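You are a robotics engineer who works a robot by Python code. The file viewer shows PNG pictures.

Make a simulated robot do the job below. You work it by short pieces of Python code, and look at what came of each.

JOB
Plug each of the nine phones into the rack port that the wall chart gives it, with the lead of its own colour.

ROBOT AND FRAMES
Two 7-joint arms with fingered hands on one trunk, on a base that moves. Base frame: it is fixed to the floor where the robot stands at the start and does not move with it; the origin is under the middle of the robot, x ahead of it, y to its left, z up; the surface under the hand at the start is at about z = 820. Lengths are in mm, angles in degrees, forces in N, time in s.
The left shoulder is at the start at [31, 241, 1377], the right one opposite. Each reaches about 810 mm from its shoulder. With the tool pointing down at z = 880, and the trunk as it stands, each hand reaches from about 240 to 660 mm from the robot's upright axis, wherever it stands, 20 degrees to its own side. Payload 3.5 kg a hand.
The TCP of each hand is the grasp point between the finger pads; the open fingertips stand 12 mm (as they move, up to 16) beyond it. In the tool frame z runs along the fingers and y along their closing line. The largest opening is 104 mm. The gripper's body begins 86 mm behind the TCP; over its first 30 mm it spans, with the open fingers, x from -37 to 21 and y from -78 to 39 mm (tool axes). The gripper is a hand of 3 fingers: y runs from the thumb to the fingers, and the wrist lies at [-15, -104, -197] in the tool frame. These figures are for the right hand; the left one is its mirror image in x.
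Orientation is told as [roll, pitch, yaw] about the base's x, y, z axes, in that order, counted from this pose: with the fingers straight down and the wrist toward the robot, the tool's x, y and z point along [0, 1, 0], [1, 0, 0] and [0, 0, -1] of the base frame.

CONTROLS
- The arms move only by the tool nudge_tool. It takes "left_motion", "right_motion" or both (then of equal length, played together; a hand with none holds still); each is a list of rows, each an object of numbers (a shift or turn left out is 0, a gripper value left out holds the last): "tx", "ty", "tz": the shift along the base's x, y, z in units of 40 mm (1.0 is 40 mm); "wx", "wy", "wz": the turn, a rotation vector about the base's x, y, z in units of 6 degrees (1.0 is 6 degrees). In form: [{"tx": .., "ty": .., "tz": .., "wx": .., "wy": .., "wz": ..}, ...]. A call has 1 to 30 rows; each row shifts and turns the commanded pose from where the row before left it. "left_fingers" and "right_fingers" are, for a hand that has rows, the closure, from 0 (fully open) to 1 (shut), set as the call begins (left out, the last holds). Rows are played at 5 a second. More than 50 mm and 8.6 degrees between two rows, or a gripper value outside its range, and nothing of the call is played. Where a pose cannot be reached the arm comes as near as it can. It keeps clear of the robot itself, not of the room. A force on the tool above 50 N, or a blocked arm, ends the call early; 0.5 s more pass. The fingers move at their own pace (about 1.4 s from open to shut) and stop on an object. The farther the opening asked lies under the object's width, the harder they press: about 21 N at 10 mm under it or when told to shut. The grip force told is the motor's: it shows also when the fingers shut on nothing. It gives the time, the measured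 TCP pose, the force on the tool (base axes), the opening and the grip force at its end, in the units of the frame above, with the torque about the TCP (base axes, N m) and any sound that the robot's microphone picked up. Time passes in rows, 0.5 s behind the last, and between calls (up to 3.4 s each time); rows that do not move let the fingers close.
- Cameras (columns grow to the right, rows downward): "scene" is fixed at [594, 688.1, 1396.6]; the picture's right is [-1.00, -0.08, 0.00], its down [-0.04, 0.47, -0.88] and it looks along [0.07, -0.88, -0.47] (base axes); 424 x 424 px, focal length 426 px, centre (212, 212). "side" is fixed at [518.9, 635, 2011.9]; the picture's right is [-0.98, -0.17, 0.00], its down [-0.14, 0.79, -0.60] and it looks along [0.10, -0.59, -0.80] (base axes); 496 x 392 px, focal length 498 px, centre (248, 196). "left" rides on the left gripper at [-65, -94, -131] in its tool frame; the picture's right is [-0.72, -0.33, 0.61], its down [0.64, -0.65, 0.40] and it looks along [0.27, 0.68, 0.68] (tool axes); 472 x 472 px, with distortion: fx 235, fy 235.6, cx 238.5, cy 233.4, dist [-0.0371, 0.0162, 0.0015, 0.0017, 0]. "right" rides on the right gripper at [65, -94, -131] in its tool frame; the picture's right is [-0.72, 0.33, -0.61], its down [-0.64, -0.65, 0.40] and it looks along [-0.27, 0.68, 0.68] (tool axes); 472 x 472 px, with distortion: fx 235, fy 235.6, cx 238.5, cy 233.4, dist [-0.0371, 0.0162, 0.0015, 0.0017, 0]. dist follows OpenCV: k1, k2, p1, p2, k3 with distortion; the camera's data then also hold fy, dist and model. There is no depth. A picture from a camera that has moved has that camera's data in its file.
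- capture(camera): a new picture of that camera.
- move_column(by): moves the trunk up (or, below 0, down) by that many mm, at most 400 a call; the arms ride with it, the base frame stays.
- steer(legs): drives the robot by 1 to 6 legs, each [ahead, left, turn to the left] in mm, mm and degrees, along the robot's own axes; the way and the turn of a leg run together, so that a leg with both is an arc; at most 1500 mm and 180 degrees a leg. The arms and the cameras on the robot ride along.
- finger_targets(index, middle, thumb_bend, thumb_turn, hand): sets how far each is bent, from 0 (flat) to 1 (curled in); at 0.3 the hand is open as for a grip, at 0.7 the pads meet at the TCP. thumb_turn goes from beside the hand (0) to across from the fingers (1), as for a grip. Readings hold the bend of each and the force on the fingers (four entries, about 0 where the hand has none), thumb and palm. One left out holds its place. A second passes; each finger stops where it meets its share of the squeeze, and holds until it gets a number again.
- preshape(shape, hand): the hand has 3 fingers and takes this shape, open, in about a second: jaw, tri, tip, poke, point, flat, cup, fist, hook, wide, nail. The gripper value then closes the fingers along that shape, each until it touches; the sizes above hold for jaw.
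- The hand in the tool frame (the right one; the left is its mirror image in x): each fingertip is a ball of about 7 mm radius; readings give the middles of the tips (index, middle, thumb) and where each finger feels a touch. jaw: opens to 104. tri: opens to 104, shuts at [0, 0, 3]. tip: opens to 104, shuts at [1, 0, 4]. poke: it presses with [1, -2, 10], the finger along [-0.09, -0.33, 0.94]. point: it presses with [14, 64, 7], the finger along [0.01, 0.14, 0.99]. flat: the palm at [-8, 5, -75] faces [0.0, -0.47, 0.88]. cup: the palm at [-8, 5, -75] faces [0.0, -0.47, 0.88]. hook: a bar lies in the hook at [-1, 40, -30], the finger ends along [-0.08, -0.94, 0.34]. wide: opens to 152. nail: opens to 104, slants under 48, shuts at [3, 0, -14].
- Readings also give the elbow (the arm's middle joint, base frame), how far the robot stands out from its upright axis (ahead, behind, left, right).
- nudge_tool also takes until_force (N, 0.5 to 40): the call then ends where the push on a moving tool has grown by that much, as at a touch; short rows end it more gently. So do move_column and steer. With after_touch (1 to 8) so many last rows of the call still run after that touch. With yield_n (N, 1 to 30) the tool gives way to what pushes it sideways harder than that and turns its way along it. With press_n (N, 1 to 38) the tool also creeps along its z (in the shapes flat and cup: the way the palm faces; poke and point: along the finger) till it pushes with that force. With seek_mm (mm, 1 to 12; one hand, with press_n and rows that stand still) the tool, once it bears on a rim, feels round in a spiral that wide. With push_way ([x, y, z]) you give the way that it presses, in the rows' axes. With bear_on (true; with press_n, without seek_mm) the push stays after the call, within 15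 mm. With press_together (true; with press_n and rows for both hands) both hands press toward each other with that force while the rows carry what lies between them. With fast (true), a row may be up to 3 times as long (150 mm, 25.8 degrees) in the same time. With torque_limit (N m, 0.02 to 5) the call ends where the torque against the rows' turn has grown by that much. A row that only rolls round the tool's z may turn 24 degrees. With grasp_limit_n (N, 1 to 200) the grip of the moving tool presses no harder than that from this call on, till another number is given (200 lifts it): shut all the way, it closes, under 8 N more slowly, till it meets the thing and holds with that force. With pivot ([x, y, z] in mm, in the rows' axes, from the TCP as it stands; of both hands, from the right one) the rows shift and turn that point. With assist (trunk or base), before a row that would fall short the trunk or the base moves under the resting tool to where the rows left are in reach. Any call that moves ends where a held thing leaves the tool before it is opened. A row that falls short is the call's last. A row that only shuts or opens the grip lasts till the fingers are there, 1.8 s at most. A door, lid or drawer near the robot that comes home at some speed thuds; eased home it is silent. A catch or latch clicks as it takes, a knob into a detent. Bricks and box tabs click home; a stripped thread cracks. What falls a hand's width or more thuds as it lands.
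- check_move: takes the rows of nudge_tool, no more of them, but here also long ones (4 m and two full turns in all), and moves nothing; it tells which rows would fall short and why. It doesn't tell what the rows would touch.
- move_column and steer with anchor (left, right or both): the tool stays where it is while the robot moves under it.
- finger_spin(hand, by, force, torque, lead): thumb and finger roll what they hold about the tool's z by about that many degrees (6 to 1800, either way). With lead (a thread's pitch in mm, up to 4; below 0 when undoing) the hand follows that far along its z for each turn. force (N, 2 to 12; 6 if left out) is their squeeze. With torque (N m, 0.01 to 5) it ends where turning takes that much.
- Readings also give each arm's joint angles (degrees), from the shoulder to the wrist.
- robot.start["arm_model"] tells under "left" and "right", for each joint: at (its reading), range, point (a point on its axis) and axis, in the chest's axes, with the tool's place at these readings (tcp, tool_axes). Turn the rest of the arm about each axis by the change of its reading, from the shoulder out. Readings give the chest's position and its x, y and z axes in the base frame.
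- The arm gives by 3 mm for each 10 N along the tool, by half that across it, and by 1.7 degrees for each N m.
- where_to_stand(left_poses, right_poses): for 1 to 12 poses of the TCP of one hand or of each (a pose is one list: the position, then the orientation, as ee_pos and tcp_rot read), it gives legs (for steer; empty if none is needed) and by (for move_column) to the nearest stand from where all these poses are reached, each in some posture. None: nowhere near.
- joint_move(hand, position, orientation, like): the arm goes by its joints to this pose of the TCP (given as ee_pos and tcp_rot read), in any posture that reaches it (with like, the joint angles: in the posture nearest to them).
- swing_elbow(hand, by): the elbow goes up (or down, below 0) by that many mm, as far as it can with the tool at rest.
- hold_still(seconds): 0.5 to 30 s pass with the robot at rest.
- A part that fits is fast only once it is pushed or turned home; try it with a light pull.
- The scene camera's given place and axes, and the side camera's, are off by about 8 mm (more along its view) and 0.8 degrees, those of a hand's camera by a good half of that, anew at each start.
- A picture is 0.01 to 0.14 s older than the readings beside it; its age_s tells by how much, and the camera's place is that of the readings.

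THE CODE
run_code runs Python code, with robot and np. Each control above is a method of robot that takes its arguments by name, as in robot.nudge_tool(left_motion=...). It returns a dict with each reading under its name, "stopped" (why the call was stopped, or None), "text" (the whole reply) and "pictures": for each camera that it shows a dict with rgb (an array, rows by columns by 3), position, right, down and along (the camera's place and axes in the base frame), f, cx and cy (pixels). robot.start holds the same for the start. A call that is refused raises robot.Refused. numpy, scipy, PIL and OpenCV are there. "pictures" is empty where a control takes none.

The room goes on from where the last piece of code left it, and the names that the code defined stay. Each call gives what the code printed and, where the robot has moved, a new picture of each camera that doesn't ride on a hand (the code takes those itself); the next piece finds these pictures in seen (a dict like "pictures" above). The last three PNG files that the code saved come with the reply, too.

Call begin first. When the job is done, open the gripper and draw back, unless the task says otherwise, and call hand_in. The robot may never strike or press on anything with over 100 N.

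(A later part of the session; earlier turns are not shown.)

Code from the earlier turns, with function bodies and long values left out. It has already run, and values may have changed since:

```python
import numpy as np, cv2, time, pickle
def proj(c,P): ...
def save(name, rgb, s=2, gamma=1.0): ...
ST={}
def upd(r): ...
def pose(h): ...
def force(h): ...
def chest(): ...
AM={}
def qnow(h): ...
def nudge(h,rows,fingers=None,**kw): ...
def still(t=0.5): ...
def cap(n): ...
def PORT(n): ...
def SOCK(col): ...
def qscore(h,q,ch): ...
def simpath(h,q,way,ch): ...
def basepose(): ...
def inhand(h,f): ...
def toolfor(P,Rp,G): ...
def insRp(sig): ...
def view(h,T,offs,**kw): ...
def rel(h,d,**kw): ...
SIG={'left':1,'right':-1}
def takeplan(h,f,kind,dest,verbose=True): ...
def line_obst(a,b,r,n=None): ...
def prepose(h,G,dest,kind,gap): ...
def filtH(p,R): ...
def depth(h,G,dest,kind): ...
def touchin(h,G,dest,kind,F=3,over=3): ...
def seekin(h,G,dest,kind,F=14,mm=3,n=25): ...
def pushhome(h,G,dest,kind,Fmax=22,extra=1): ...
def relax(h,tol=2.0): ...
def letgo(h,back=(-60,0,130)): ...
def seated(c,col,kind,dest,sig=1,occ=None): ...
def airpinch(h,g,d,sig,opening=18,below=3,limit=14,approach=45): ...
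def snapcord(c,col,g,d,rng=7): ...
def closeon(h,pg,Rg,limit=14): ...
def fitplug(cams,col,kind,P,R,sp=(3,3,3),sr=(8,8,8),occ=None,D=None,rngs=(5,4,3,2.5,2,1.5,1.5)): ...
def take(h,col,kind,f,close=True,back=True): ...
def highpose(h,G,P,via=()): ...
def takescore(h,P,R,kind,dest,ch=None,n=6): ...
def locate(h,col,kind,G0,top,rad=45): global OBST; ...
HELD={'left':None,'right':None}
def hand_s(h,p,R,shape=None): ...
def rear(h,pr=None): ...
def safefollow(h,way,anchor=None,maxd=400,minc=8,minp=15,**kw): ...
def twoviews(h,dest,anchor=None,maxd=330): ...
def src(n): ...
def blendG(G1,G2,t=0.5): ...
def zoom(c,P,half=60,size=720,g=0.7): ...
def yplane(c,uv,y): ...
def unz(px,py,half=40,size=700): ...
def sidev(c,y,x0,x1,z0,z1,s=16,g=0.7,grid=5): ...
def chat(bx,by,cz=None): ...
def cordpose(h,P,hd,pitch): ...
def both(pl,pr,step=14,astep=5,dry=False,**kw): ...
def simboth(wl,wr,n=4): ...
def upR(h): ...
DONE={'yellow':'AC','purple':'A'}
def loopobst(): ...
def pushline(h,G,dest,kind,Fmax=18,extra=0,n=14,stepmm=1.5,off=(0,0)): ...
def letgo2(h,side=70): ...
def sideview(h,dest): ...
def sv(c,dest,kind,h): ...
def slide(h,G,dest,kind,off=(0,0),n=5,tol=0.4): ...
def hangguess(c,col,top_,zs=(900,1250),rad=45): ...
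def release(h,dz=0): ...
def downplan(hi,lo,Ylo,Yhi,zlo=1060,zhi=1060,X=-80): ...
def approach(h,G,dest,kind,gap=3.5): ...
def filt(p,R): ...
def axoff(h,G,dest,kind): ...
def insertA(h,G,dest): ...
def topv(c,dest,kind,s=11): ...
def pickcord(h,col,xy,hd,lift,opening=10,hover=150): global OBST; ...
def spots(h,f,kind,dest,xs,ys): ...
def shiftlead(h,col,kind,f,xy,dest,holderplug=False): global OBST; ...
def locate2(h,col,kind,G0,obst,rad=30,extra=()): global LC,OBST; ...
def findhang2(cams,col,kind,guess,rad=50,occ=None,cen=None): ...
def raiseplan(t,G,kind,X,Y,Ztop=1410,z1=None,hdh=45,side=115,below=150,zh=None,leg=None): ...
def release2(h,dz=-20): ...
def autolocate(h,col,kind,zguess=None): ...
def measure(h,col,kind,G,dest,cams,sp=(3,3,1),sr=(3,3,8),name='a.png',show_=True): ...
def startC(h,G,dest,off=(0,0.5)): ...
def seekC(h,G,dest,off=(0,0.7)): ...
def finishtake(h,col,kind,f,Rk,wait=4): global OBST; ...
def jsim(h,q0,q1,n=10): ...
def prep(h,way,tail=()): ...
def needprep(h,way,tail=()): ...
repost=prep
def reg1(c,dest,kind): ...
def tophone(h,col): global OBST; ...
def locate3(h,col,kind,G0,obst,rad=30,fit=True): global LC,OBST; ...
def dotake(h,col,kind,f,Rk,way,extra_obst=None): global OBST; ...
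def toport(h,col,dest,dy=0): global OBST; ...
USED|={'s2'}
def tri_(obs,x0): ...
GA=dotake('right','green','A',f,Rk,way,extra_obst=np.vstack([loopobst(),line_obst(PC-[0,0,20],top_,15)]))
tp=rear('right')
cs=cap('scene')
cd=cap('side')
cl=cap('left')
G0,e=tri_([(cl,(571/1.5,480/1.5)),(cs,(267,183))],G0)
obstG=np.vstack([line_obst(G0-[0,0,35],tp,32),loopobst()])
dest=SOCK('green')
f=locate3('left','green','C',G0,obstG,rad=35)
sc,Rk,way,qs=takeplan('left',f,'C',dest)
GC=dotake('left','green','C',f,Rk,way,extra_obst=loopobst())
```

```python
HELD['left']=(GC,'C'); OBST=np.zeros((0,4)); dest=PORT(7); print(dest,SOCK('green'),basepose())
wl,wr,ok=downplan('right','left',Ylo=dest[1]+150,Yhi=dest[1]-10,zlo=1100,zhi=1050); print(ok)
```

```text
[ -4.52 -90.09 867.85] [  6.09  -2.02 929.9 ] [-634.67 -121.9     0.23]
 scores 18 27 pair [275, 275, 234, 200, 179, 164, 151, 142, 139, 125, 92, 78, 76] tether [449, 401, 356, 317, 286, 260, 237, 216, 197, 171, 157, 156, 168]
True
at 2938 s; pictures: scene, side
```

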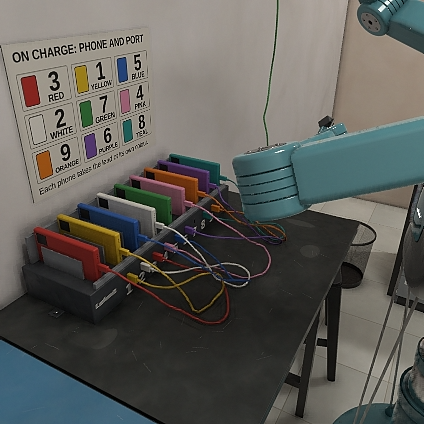

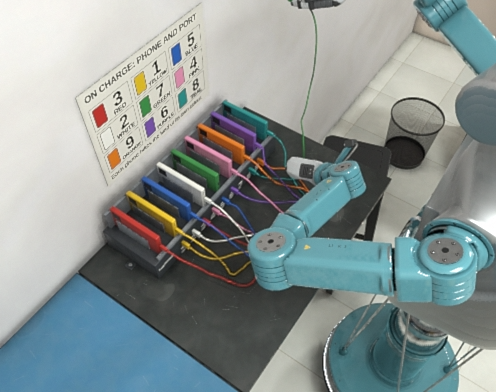

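```python
for a,b in zip(wl,wr):
    r=both(a,b,step=12,astep=4)
    print(force('left').round(1),force('right').round(1),ST['left_grip_width'],ST['right_grip_width'], r['stopped'] if isinstance(r,dict) else r)
still(1)
save('a.png',np.hstack([cap('left')['rgb'],cap('right')['rgb']]),1.4)
ch=chest()
for dx,dy in [(0,0),(15,40),(15,80),(15,120)]:
    c2=(ch[0]+[dx,dy,0],)+tuple(ch[1:]); out=[]
    for h,G,d,k in (('right',GA,PORT(7),'A'),('left',GC,SOCK('green'),'C')):
        Ri=insRp(SIG[h]); p,R=pose(h); w=[(p+[dx,dy,0],R),toolfor(d+[-65,0,110],Ri,G),toolfor(d+[-50,0,45],Ri,G),toolfor(d,Ri,G)]
        sc,qs=simpath(h,qnow(h),w,c2); out.append((round(sc),None if qs is None else qs[-1].round()))
    print(dx,dy,out)
```

```text
[ 0.3 -0.1 -0.3] [ 0.9 -0.   0. ] 2.7 3.9 None
[-1.2 -0.1  0.8] [-1.  -0.2  0. ] 1.9 3.9 None
[1.  0.3 0.8] [ 0.7 -0.1 -0.2] 1.8 3.9 None
0 0 [(35, array([ 56.,  13., -75.,  67.,  33., -23., -40.])), (1, array([  85.,   35., -111.,   83.,   34.,   -6.,   -9.]))]
15 40 [(35, array([ 53.,  21., -74.,  77.,  33., -24., -40.])), (1, array([ 77.,  33., -98.,  87.,  37., -16., -20.]))]
15 80 [(33, array([ 53.,  27., -74.,  80.,  39., -21., -44.])), (1, array([ 75.,  27., -96.,  84.,  34., -20., -17.]))]
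15 120 [(31, array([ 54.,  33., -75.,  82.,  47., -18., -51.])), (1, array([ 74.,  21., -94.,  81.,  32., -23., -15.]))]
at 2953 s; pictures: scene, side, a.png
```

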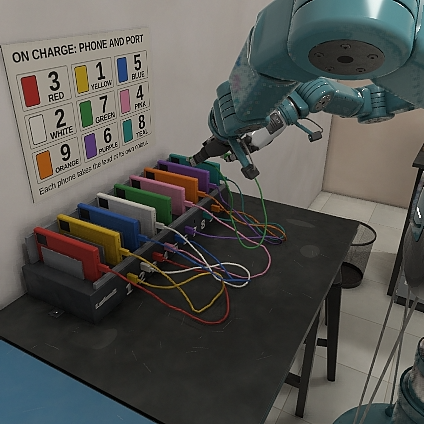

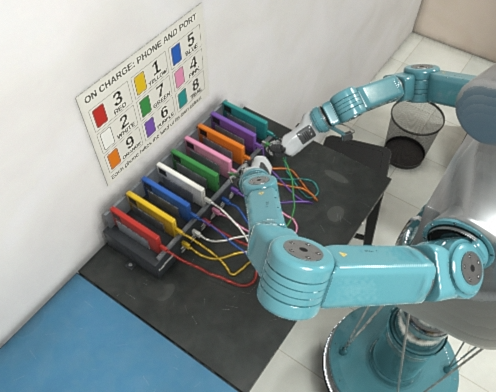

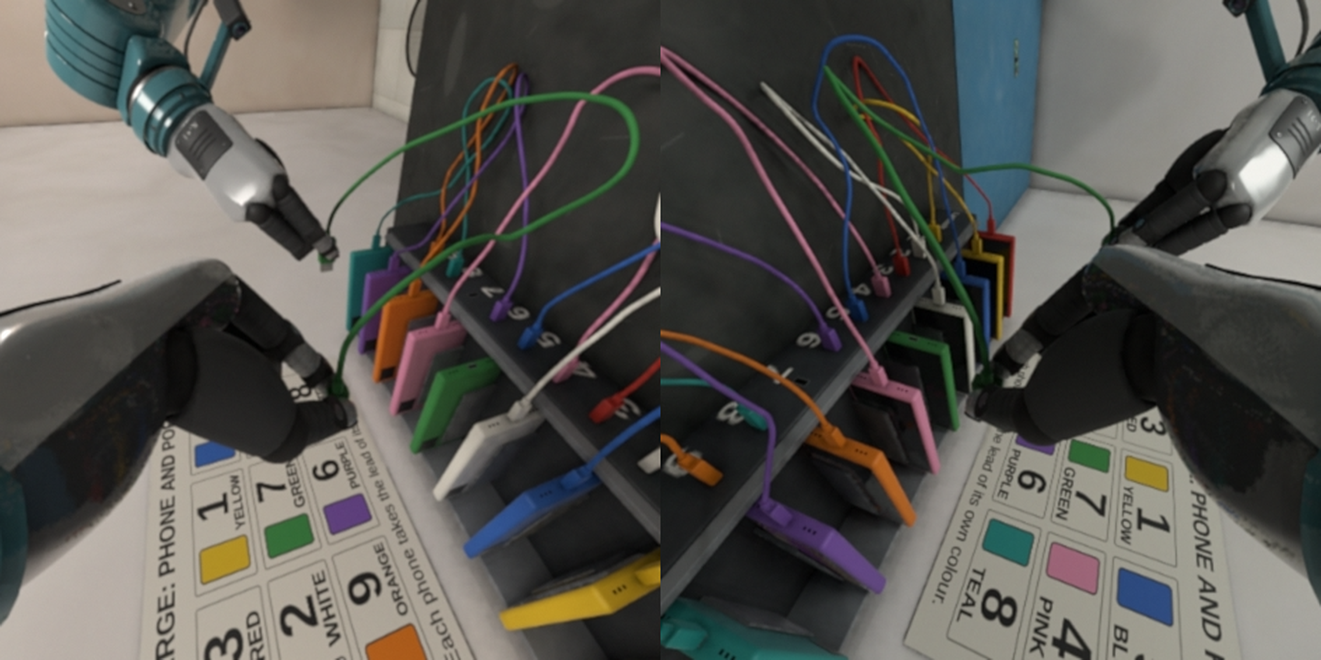

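```python
print(qnow('left').round(),qnow('right').round()); print([j['range'] for j in robot.start['arm_model']['left']['joints']] if 'joints' in robot.start['arm_model']['left'] else robot.start['arm_model']['left'].keys())
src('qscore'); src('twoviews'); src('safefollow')
print(ST.get('left_elbow'))
```

```text
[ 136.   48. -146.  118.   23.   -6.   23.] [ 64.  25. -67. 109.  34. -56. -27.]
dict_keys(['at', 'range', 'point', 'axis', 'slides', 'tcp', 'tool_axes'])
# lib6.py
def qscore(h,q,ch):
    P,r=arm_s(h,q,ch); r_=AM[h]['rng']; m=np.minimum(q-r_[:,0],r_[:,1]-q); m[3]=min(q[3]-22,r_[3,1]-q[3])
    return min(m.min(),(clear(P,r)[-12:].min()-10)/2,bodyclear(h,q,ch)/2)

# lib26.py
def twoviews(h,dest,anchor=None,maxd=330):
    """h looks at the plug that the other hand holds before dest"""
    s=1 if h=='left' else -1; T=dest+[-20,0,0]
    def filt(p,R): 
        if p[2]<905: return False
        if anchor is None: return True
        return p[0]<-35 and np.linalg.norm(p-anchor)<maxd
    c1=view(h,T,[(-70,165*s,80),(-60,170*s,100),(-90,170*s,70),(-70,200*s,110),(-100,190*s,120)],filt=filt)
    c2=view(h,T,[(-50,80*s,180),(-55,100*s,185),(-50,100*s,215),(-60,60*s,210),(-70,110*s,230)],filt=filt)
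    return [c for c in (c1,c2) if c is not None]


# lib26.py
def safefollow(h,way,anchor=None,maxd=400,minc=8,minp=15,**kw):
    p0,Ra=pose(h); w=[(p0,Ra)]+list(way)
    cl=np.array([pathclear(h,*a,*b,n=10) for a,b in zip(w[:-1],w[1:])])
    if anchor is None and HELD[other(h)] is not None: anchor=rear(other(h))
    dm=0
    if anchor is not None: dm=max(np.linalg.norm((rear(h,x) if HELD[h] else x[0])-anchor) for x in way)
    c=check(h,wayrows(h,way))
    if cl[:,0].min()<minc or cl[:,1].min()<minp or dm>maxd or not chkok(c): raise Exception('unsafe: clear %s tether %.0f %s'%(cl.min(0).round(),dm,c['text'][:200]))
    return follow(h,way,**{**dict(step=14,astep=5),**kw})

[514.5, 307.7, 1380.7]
at 2953 s; pictures: none, as the robot has not moved
```

```python
print(AM['left']['rng'].round().tolist())
r=upd(robot.steer(legs=[[15,80,0]],anchor='both')); print(r['stopped'],basepose().round(1),pose('left')[0],pose('right')[0],qnow('left').round(),ST.get('left_elbow'))
print(qscore('left',qnow('left'),chest()))
if qscore('left',qnow('left'),chest())<12:
    r=upd(robot.swing_elbow(hand='left',by=-70)); print(r['stopped'],qnow('left').round(),ST.get('left_elbow'),qscore('left',qnow('left'),chest()))
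print(ST['left_grip_width'],ST['right_grip_width'])
```

```text
[[-66.0, 170.0], [-23.0, 147.0], [-147.0, 147.0], [2.0, 144.0], [-164.0, 164.0], [-115.0, 115.0], [-172.0, 172.0]]
None [-617.1  -35.4   -0.1] [ -97.63   57.12 1100.7 ] [ -94.84 -103.63 1052.1 ] [ 128.   40. -134.  122.   24.  -20.   28.] [584.6, 322.4, 1374.6]
13.400000000000006
1.8 3.9
at 2955 s; pictures: scene, side
```

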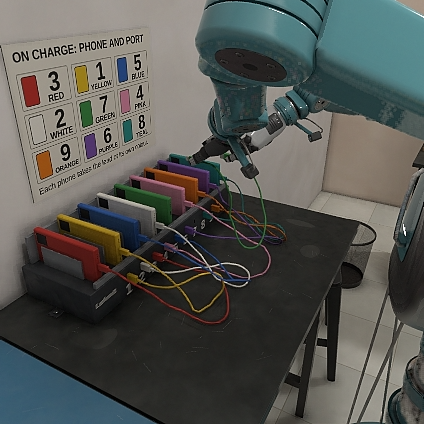

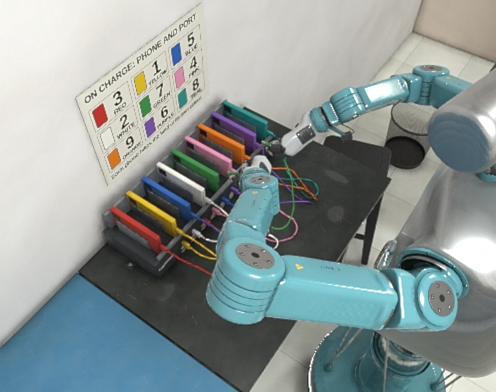

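```python
dest=PORT(7)
f,cs=toport('right','green',dest,dy=0)
print(force('right').round(1),ST['right_grip_width'])
if cs: save('b.png',np.hstack([zoom(c,dest+[-30,0,10],90,560) for c in cs]),1)
```

```text
[-0.3  0.5 -1.9] [-0.3 -0.7  0.6]
2
  register n 3 med 0.20 shift [-0.1 -0.1  0.3] [-0.    0.01  0.  ]
  reg1 0.85 [ 0.2 -0.   0.3]
  register: only 0
  reg1 skipped 0.43 [ 0.   1.6 -4.6]
  cen [-39.7 -91.1 867.4] head -0.9 pitch -0.3 roll -89.9 q 0.56 sd [0.5 0.5 0.5 2.6 1.8 2.7] tip-dest [-13.   -1.3  -0.6] balls [[-15.9, 3.3, 8.8], [-15.8, 2.2, -8.0]]
[ 0.2  0.4 -0.8] 3.9
at 2971 s; pictures: scene, side, a.png, b.png
```

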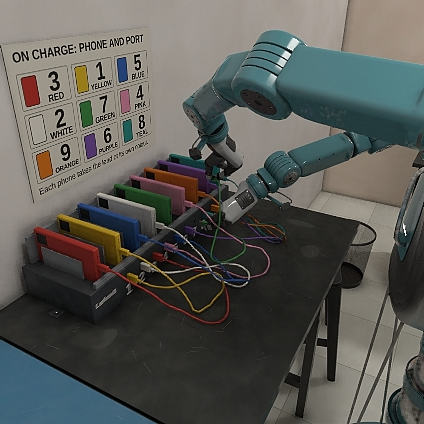

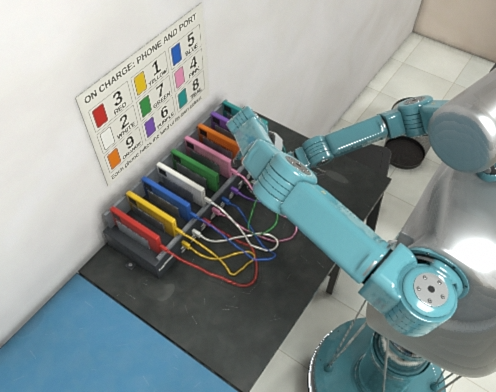

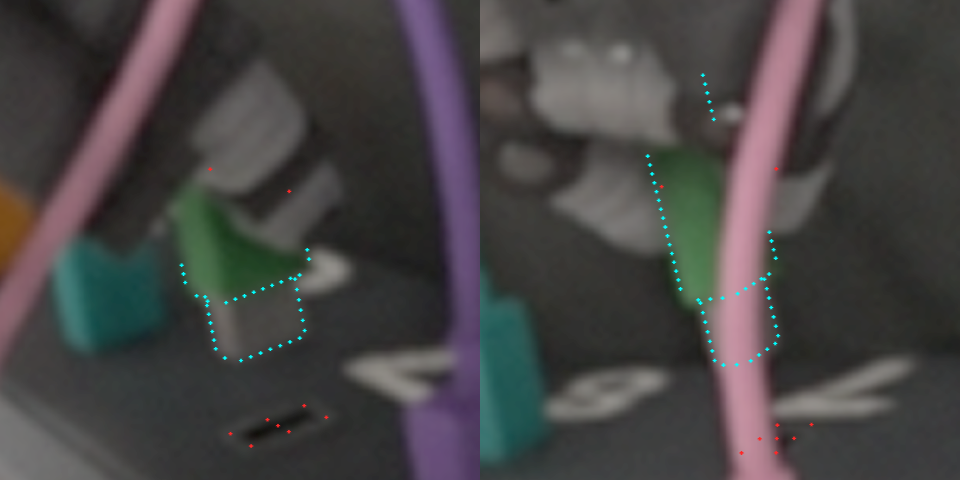

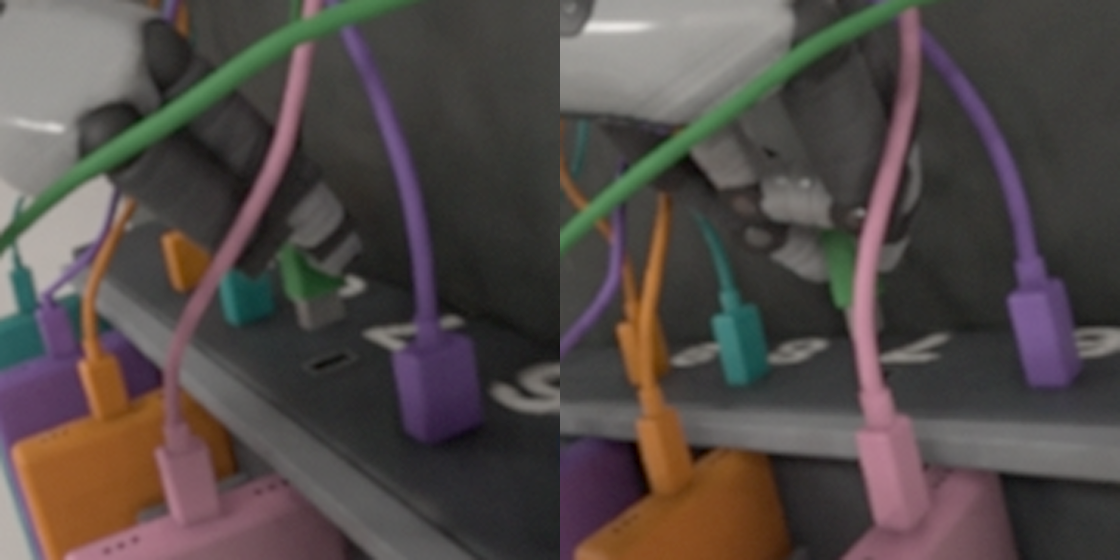

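```python
GA=inhand('right',f); HELD['right']=(GA,'A')
sn=insertA('right',GA,dest); print('snap',sn)
still(0.5); c=cap('left'); save('a.png',zoom(c,dest+[-15,0,5],50,700),1)
```

```text
at [-3.6  0.8 -0.8]
 touch: [ 1.6 -0.2 -0.1] [-0.8 -0.2  0.1] stopped 
 seek: [ 7.9 -0.1  0.4] [-4.  -0.5 -0.5] heard None | stopped in row 16 (right hand): it sank and bears again, or is held from two sides; the commanded pose is now the measured one | {}
    [7.0, -0.4, 1.3] [-7.3, -1.3, -0.1] 
    [7.3, -0.6, 0.1] [-9.1, -0.4, -0.5] 
    [8.4, 0.6, 1.2] [-11.3, -1.0, -0.2] 
    [8.8, 0.5, 1.1] [-13.6, -0.8, -0.7] 
    [10.4, 0.2, 1.1] [-15.3, -0.4, -1.4] 
    [12.5, 0.4, 2.2] [-11.4, -0.4, -0.7] snap
snap True
at 2988 s; pictures: scene, side, a.png
```

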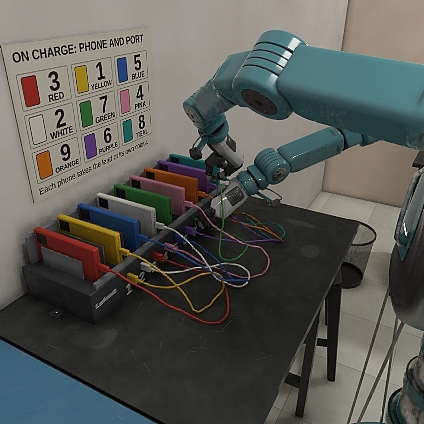

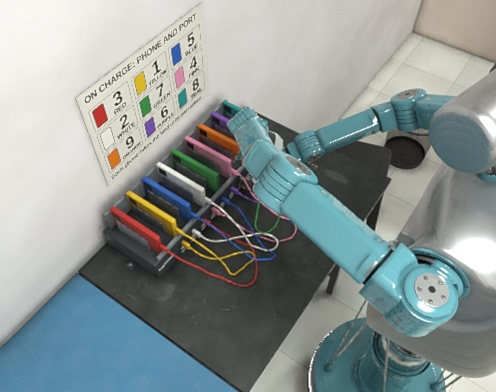

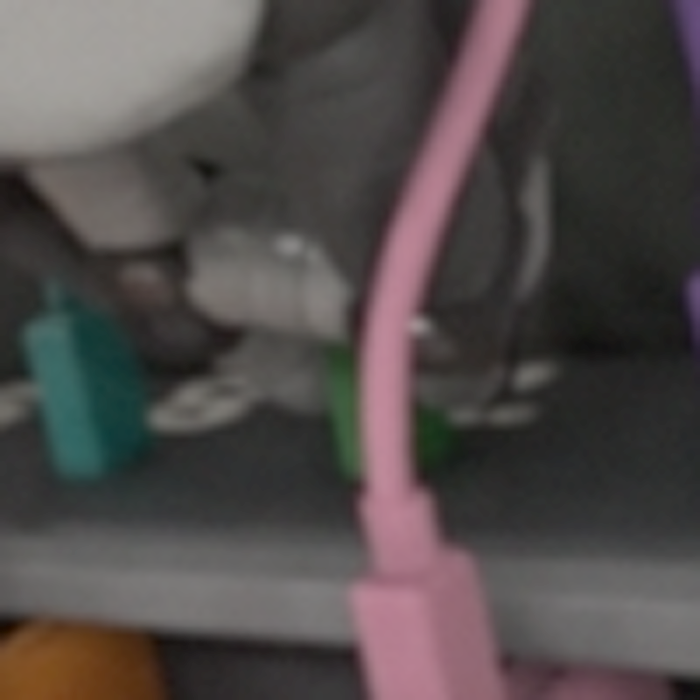

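```python
print(relax('right')); c0=cap('left')
OBST=np.zeros((0,4)); print(pose('left')[0])
r=safefollow('left',[toolfor(np.array([-85,dest[1]+130,1100.]),insRp(1),GC)],step=10); still(0.6)
c1=cap('left'); c2=cap('right')
save('a.png',np.hstack([zoom(c0,dest+[-60,-20,40],150,600),zoom(c1,dest+[-60,-20,40],150,600),cv2.resize(c2['rgb'],(600,600))]),1)
```

```text
[-1.8  0.9 -3.2]
[ -36.07 -127.15  983.3 ]
at 2995 s; pictures: scene, side, a.png
```

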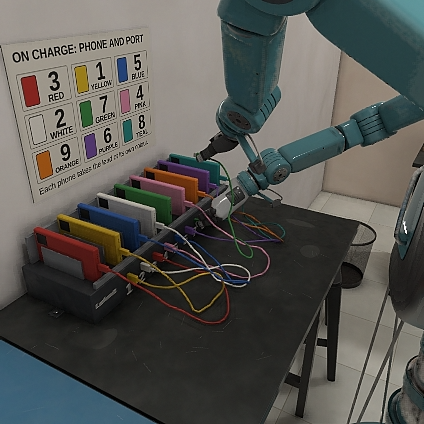

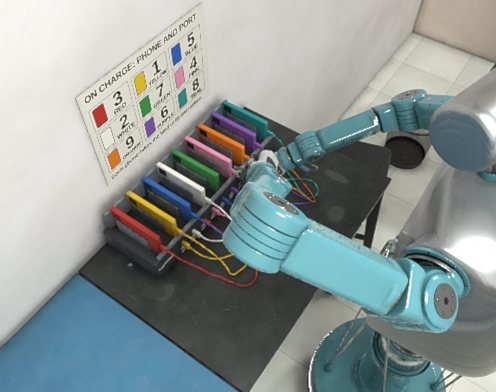

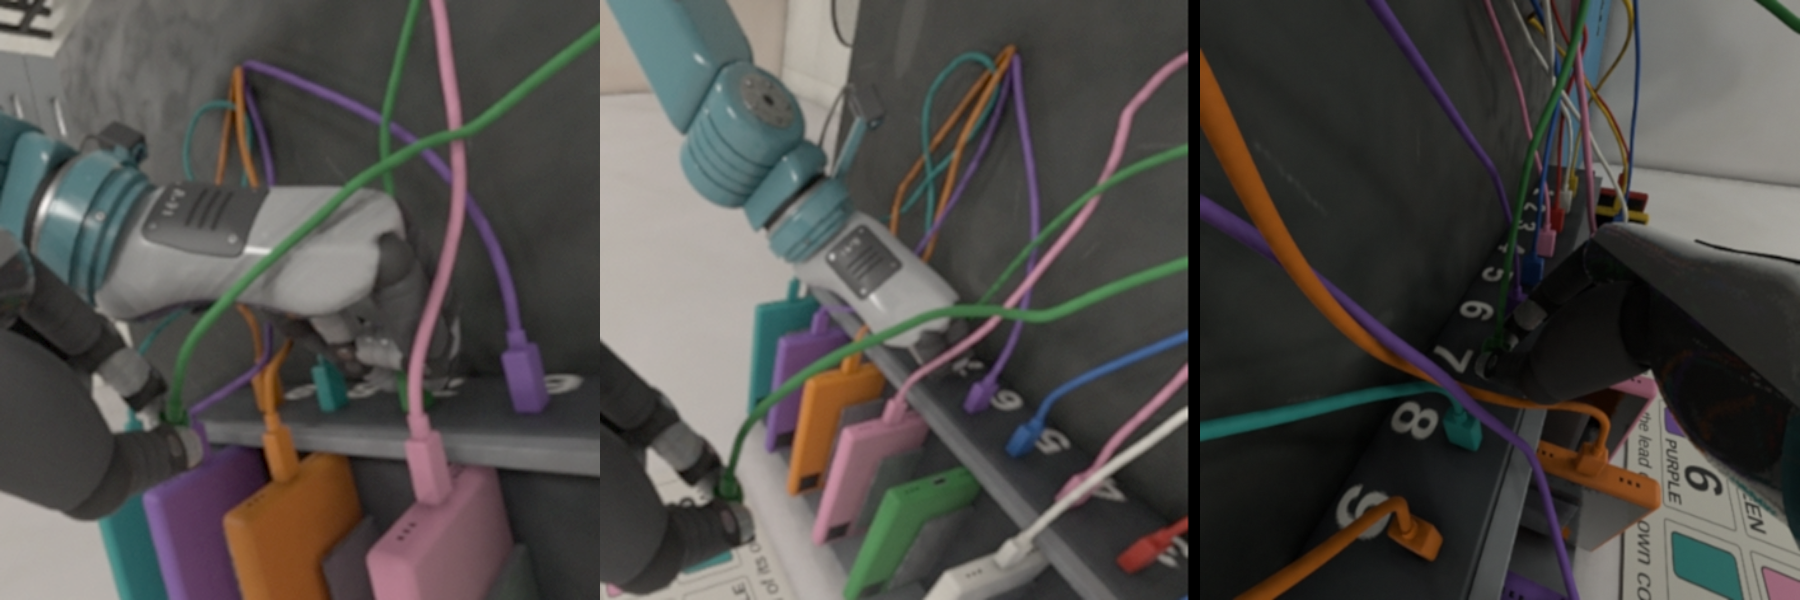

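```python
nudge('right',[{}]*5,fingers=0.82); print(ST['right_grip_width'],force('right').round(1))
r=rel('right',[-12,0,32],step=5,until_force=3); print(r['stopped'],force('right').round(1))
r=rel('right',[-15,-14,40],step=5,until_force=3); print(r['stopped'],force('right').round(1))
still(0.5); c1=cap('left'); c2=cap('right')
save('a.png',np.hstack([zoom(c1,dest+[-60,-20,60],150,600),cv2.resize(c2['rgb'],(600,600))]),1)
```

```text
20.7 [-0.4 -0.6 -0.2]
None [ 0.1 -0.5 -0.8]
None [-0.3 -0.  -0.1]
at 3002 s; pictures: scene, side, a.png
```

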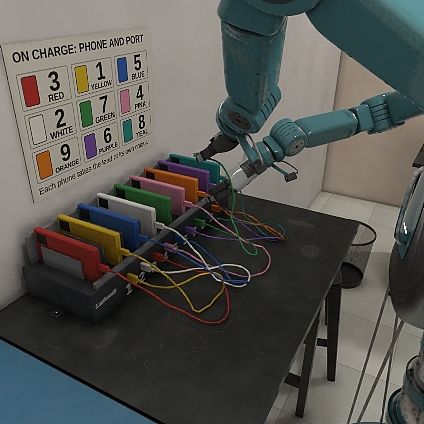

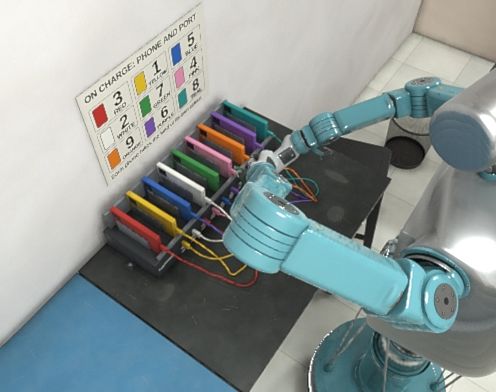

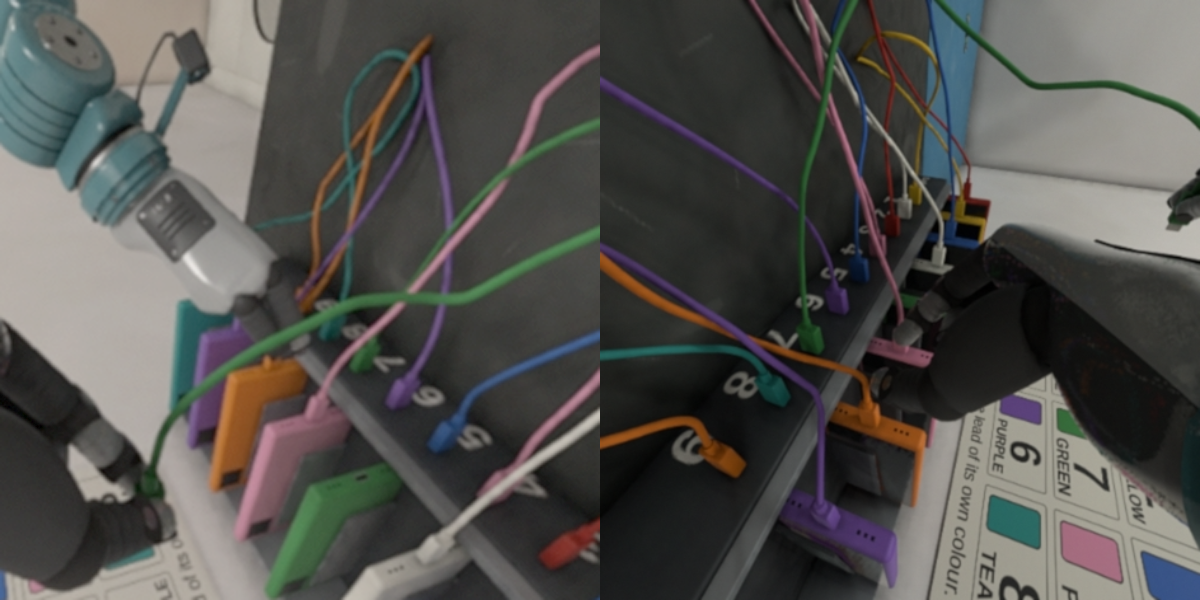

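```python
r=rel('right',[-15,-20,60],step=8,until_force=3); print(r['stopped'])
r=rel('right',[-30,-120,50],step=14); HELD['right']=None; DONE['green']='A'; USED|={'p6','d6'}
dest=SOCK('green')
f,cs=tophone('left','green')
if cs: save('b.png',np.hstack([zoom(c,dest+[-30,0,10],90,560) for c in cs]),1)
```

```text
None
[ 0.5  0.6 -0. ]
2
  register: only 1
  reg1 0.75 [-0.9  0.9  0.9]
  register: only 1
  reg1 0.92 [0.1 2.1 1. ]
  cen [-25.   -1.5 928.1] head 1.1 pitch 4.2 roll 92.8 q 0.65 sd [0.4 0.5 0.4 4.6 2.  3.7] tip-dest [-13.7   0.9  -0.5] balls [[-13.7, -1.5, 8.2], [-12.8, -0.4, -6.8]]
at 3020 s; pictures: scene, side, a.png, b.png
```

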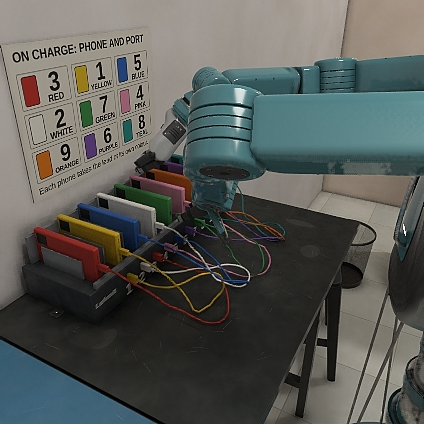

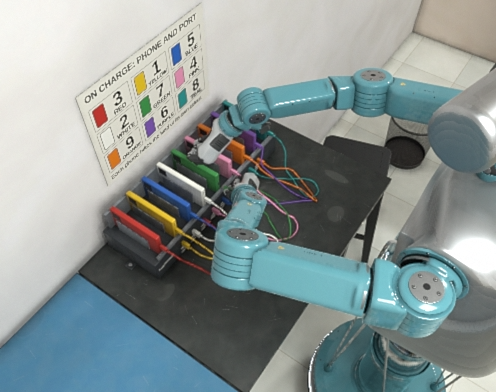

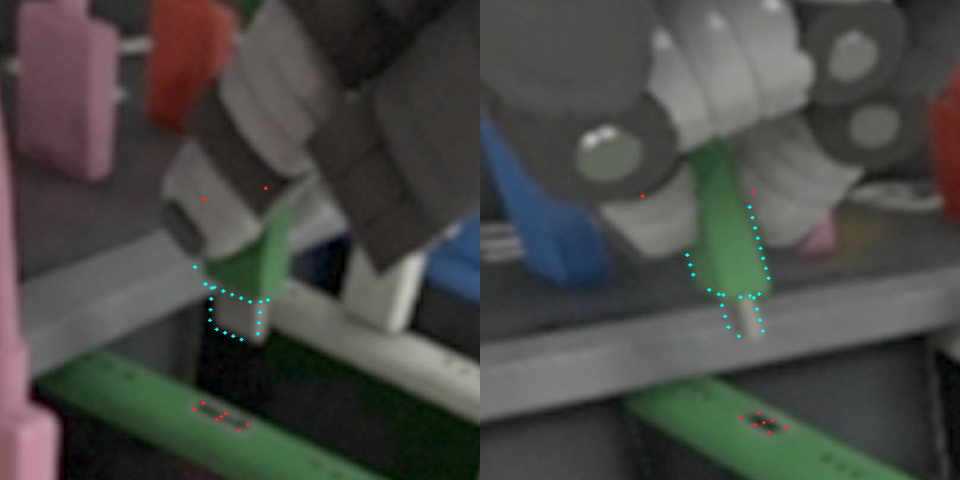

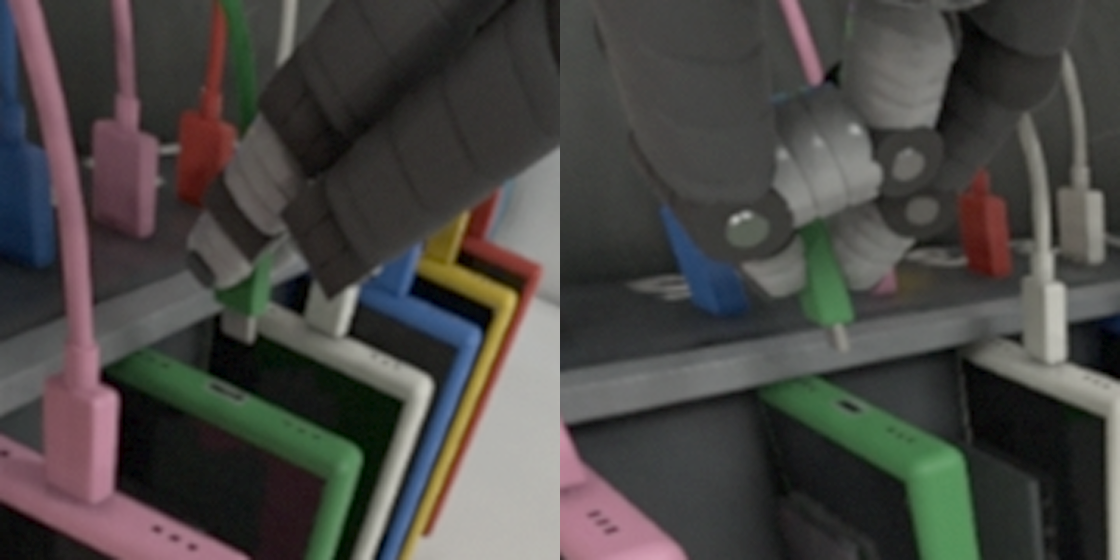

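```python
GC=inhand('left',f); HELD['left']=(GC,'C'); startC('left',GC,dest,off=(0,0.5))
```

```text
at [-5.7  0.4  0.5]
 touch: [ 2.2 -0.9 -0.5] [ 0.  -0.3 -0.2] stopped 
    [1.6, -0.0, -0.7] [-5.4, -0.3, -0.2]
at 3029 s; pictures: scene, side, a.png
```

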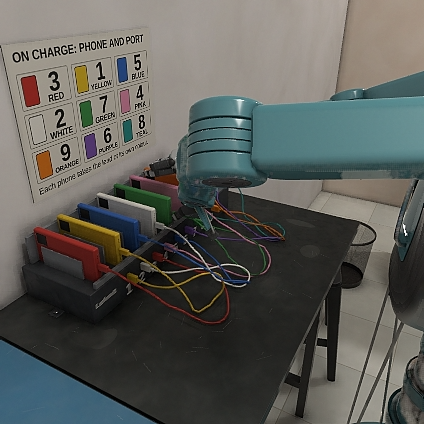

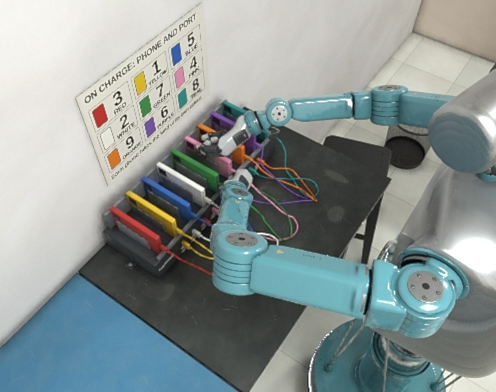

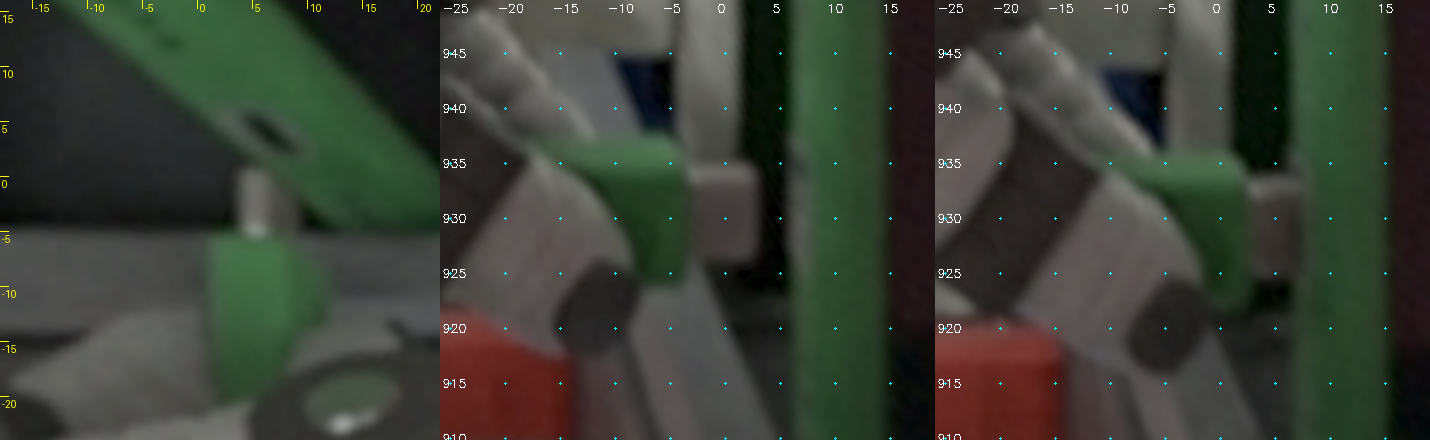

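```python
seekC('left',GC,dest,off=(0.0,0.3))
```

```text
seek: [3.4 2.5 1.2] [-4.3  0.8  0.4] heard None | None | {}
[4.5 0.8 0.3] [-3.8  0.4  0.5]
at 3049 s; pictures: scene, side, a.png
```

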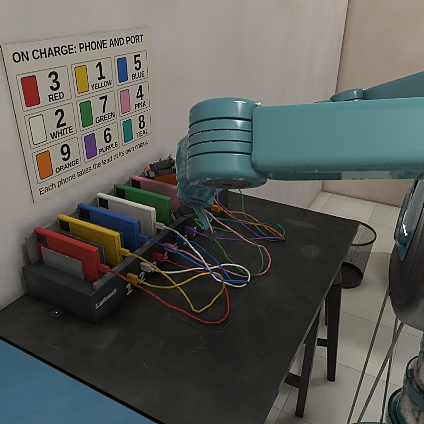

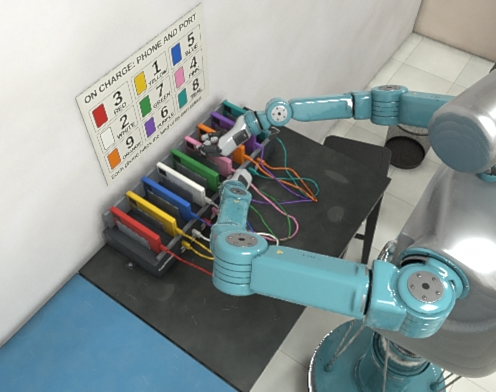

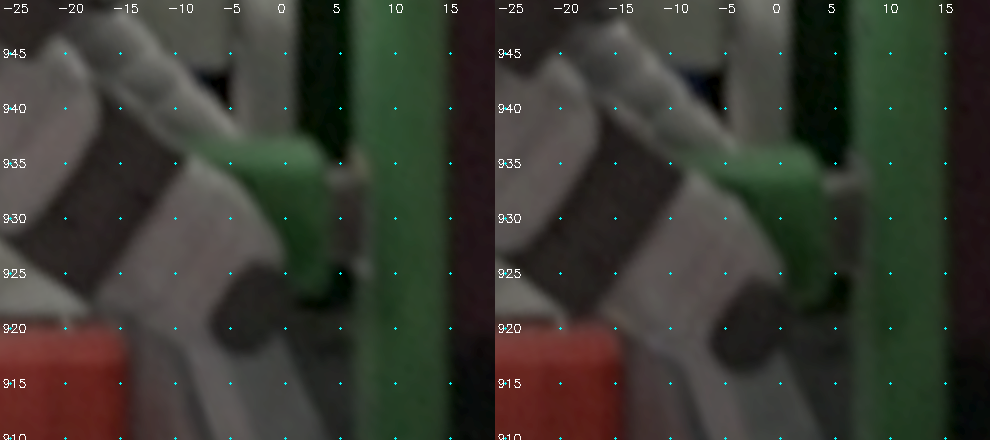

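```python
sn=pushline('left',GC,dest,'C',Fmax=16,off=(0.8,0.5),n=10); print(sn)
still(0.5); save('a.png',sv(cap('right'),dest,'C','right'),1)
```

```text
[5.3, -0.8, 0.1] [-7.0, -0.5, 1.3] 
    [5.7, -0.5, 0.1] [-8.7, 0.3, 0.2] 
    [5.0, -0.8, 0.5] [-10.1, 0.1, 0.5] 
    [8.5, 0.8, 1.2] [-8.1, -1.1, 0.0] snap
True
at 3053 s; pictures: scene, side, a.png
```

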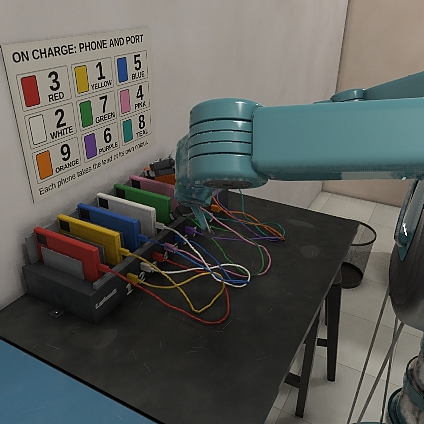

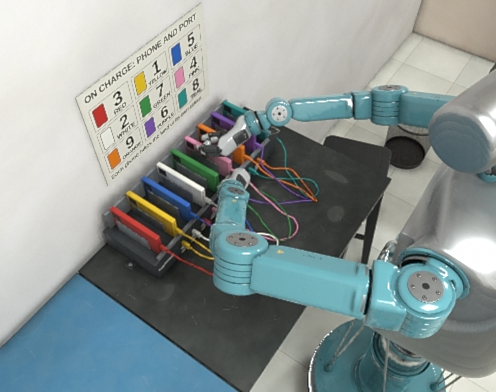

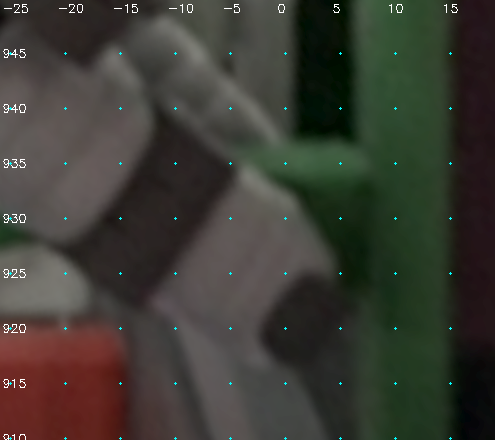

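```python
print(relax('left')); OBST=np.zeros((0,4)); rel('right',[-10,-30,70]); rel('right',[-120,-170,30]); letgo2('left',60); USED|={'s4'}; DONE['green']='AC'
print(pose('left')[0],pose('right')[0],force('left'),force('right'),HELD)
```

```text
[ 0.  -0.3  0.7]
[ -45.21   56.2  1053.4 ] [ -41.99 -245.93 1108.3 ] [-0.23 -0.22  0.1 ] [0.23 0.22 0.  ] {'left': None, 'right': None}
at 3070 s; pictures: scene, side
```

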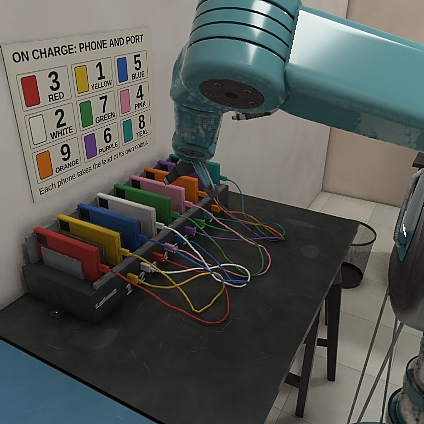

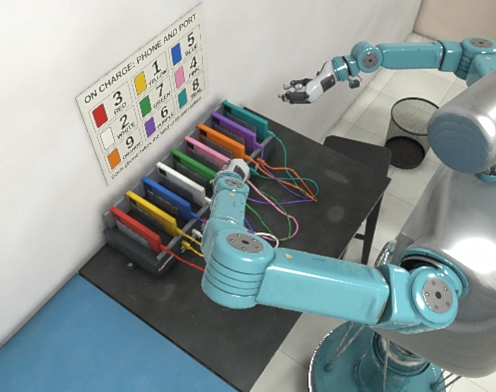

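```python
OBST=loopobst()
rel('left',[-40,150,70],step=15)
filt=lambda p,R: p[2]>1000
V={}
for y in (-190,-70):
    T=np.array([-10,y,900.])
    V[y]=view('right',T,[(-60,-20,190),(-60,-40,200),(-70,-20,220),(-70,-50,230),(-80,-40,260)],filt=filt)
    print(y,V[y] is not None,pose('right')[0])
save('a.png',np.hstack([zoom(V[y],np.array([-10,y,900.]),105,800) for y in (-190,-70) if V[y] is not None]),1)
```

```text
-190 True [  72.09 -156.28 1006.2 ]
-70 True [  73.29  -32.94 1009.1 ]
at 3078 s; pictures: scene, side, a.png
```

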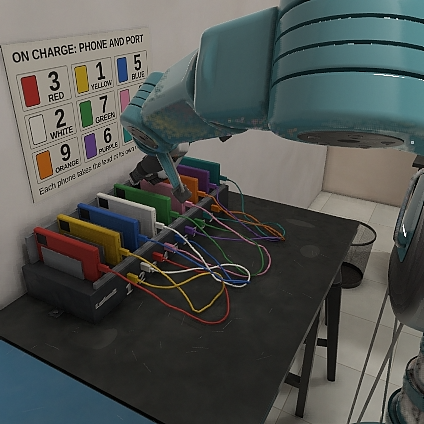

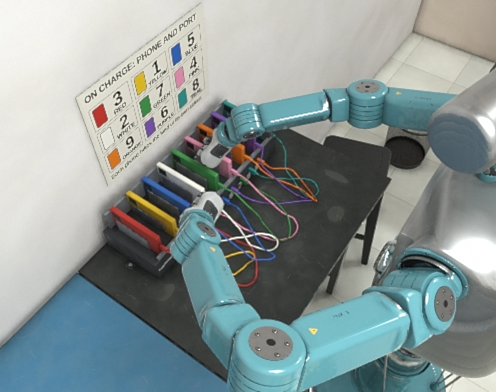

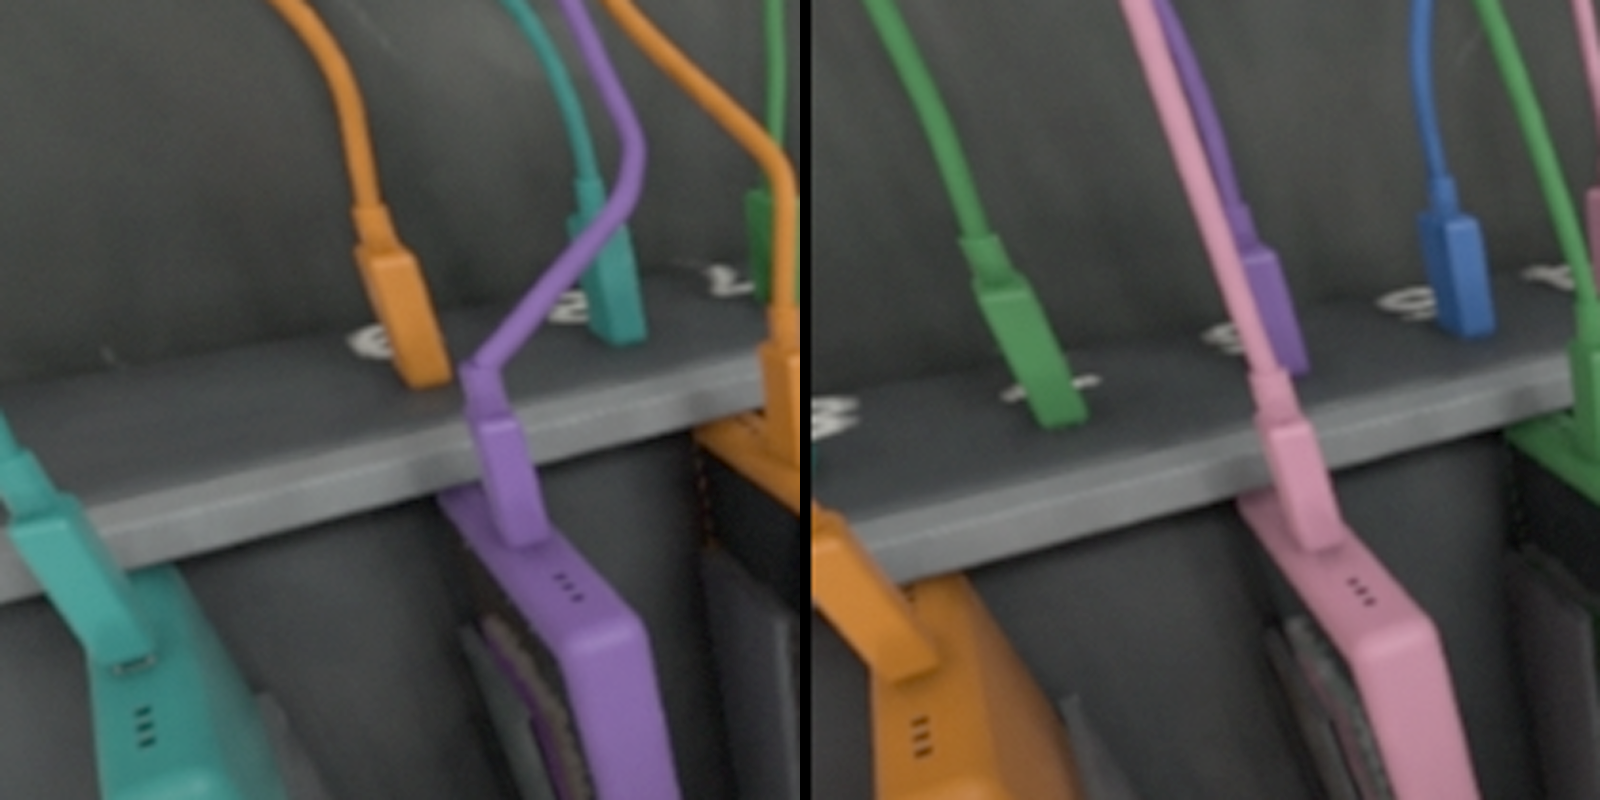

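```python
dT=SOCK('teal'); print(dT)
rel('right',[-20,-40,50],step=14)
c1=view('right',dT,[(-5,-10,170),(-10,-20,180),(-20,-20,190),(-20,-30,210)],filt=filt); print(pose('right')[0])
c2=view('right',dT,[(-10,-160,70),(-20,-170,80),(-20,-170,110),(-30,-190,120)],filt=lambda p,R:p[2]>900); print(pose('right')[0])
save('a.png',np.hstack([zoom(c,dT+[-8,0,0],35,700) for c in (c1,c2) if c is not None]),1)
save('b.png',sv(c2,dT,'C','right'),1.5)
```

```text
[   4.57 -242.14  929.9 ]
[  87.62 -173.7  1013.6 ]
[  99.29 -283.57 1019.  ]
at 3084 s; pictures: scene, side, a.png, b.png
```

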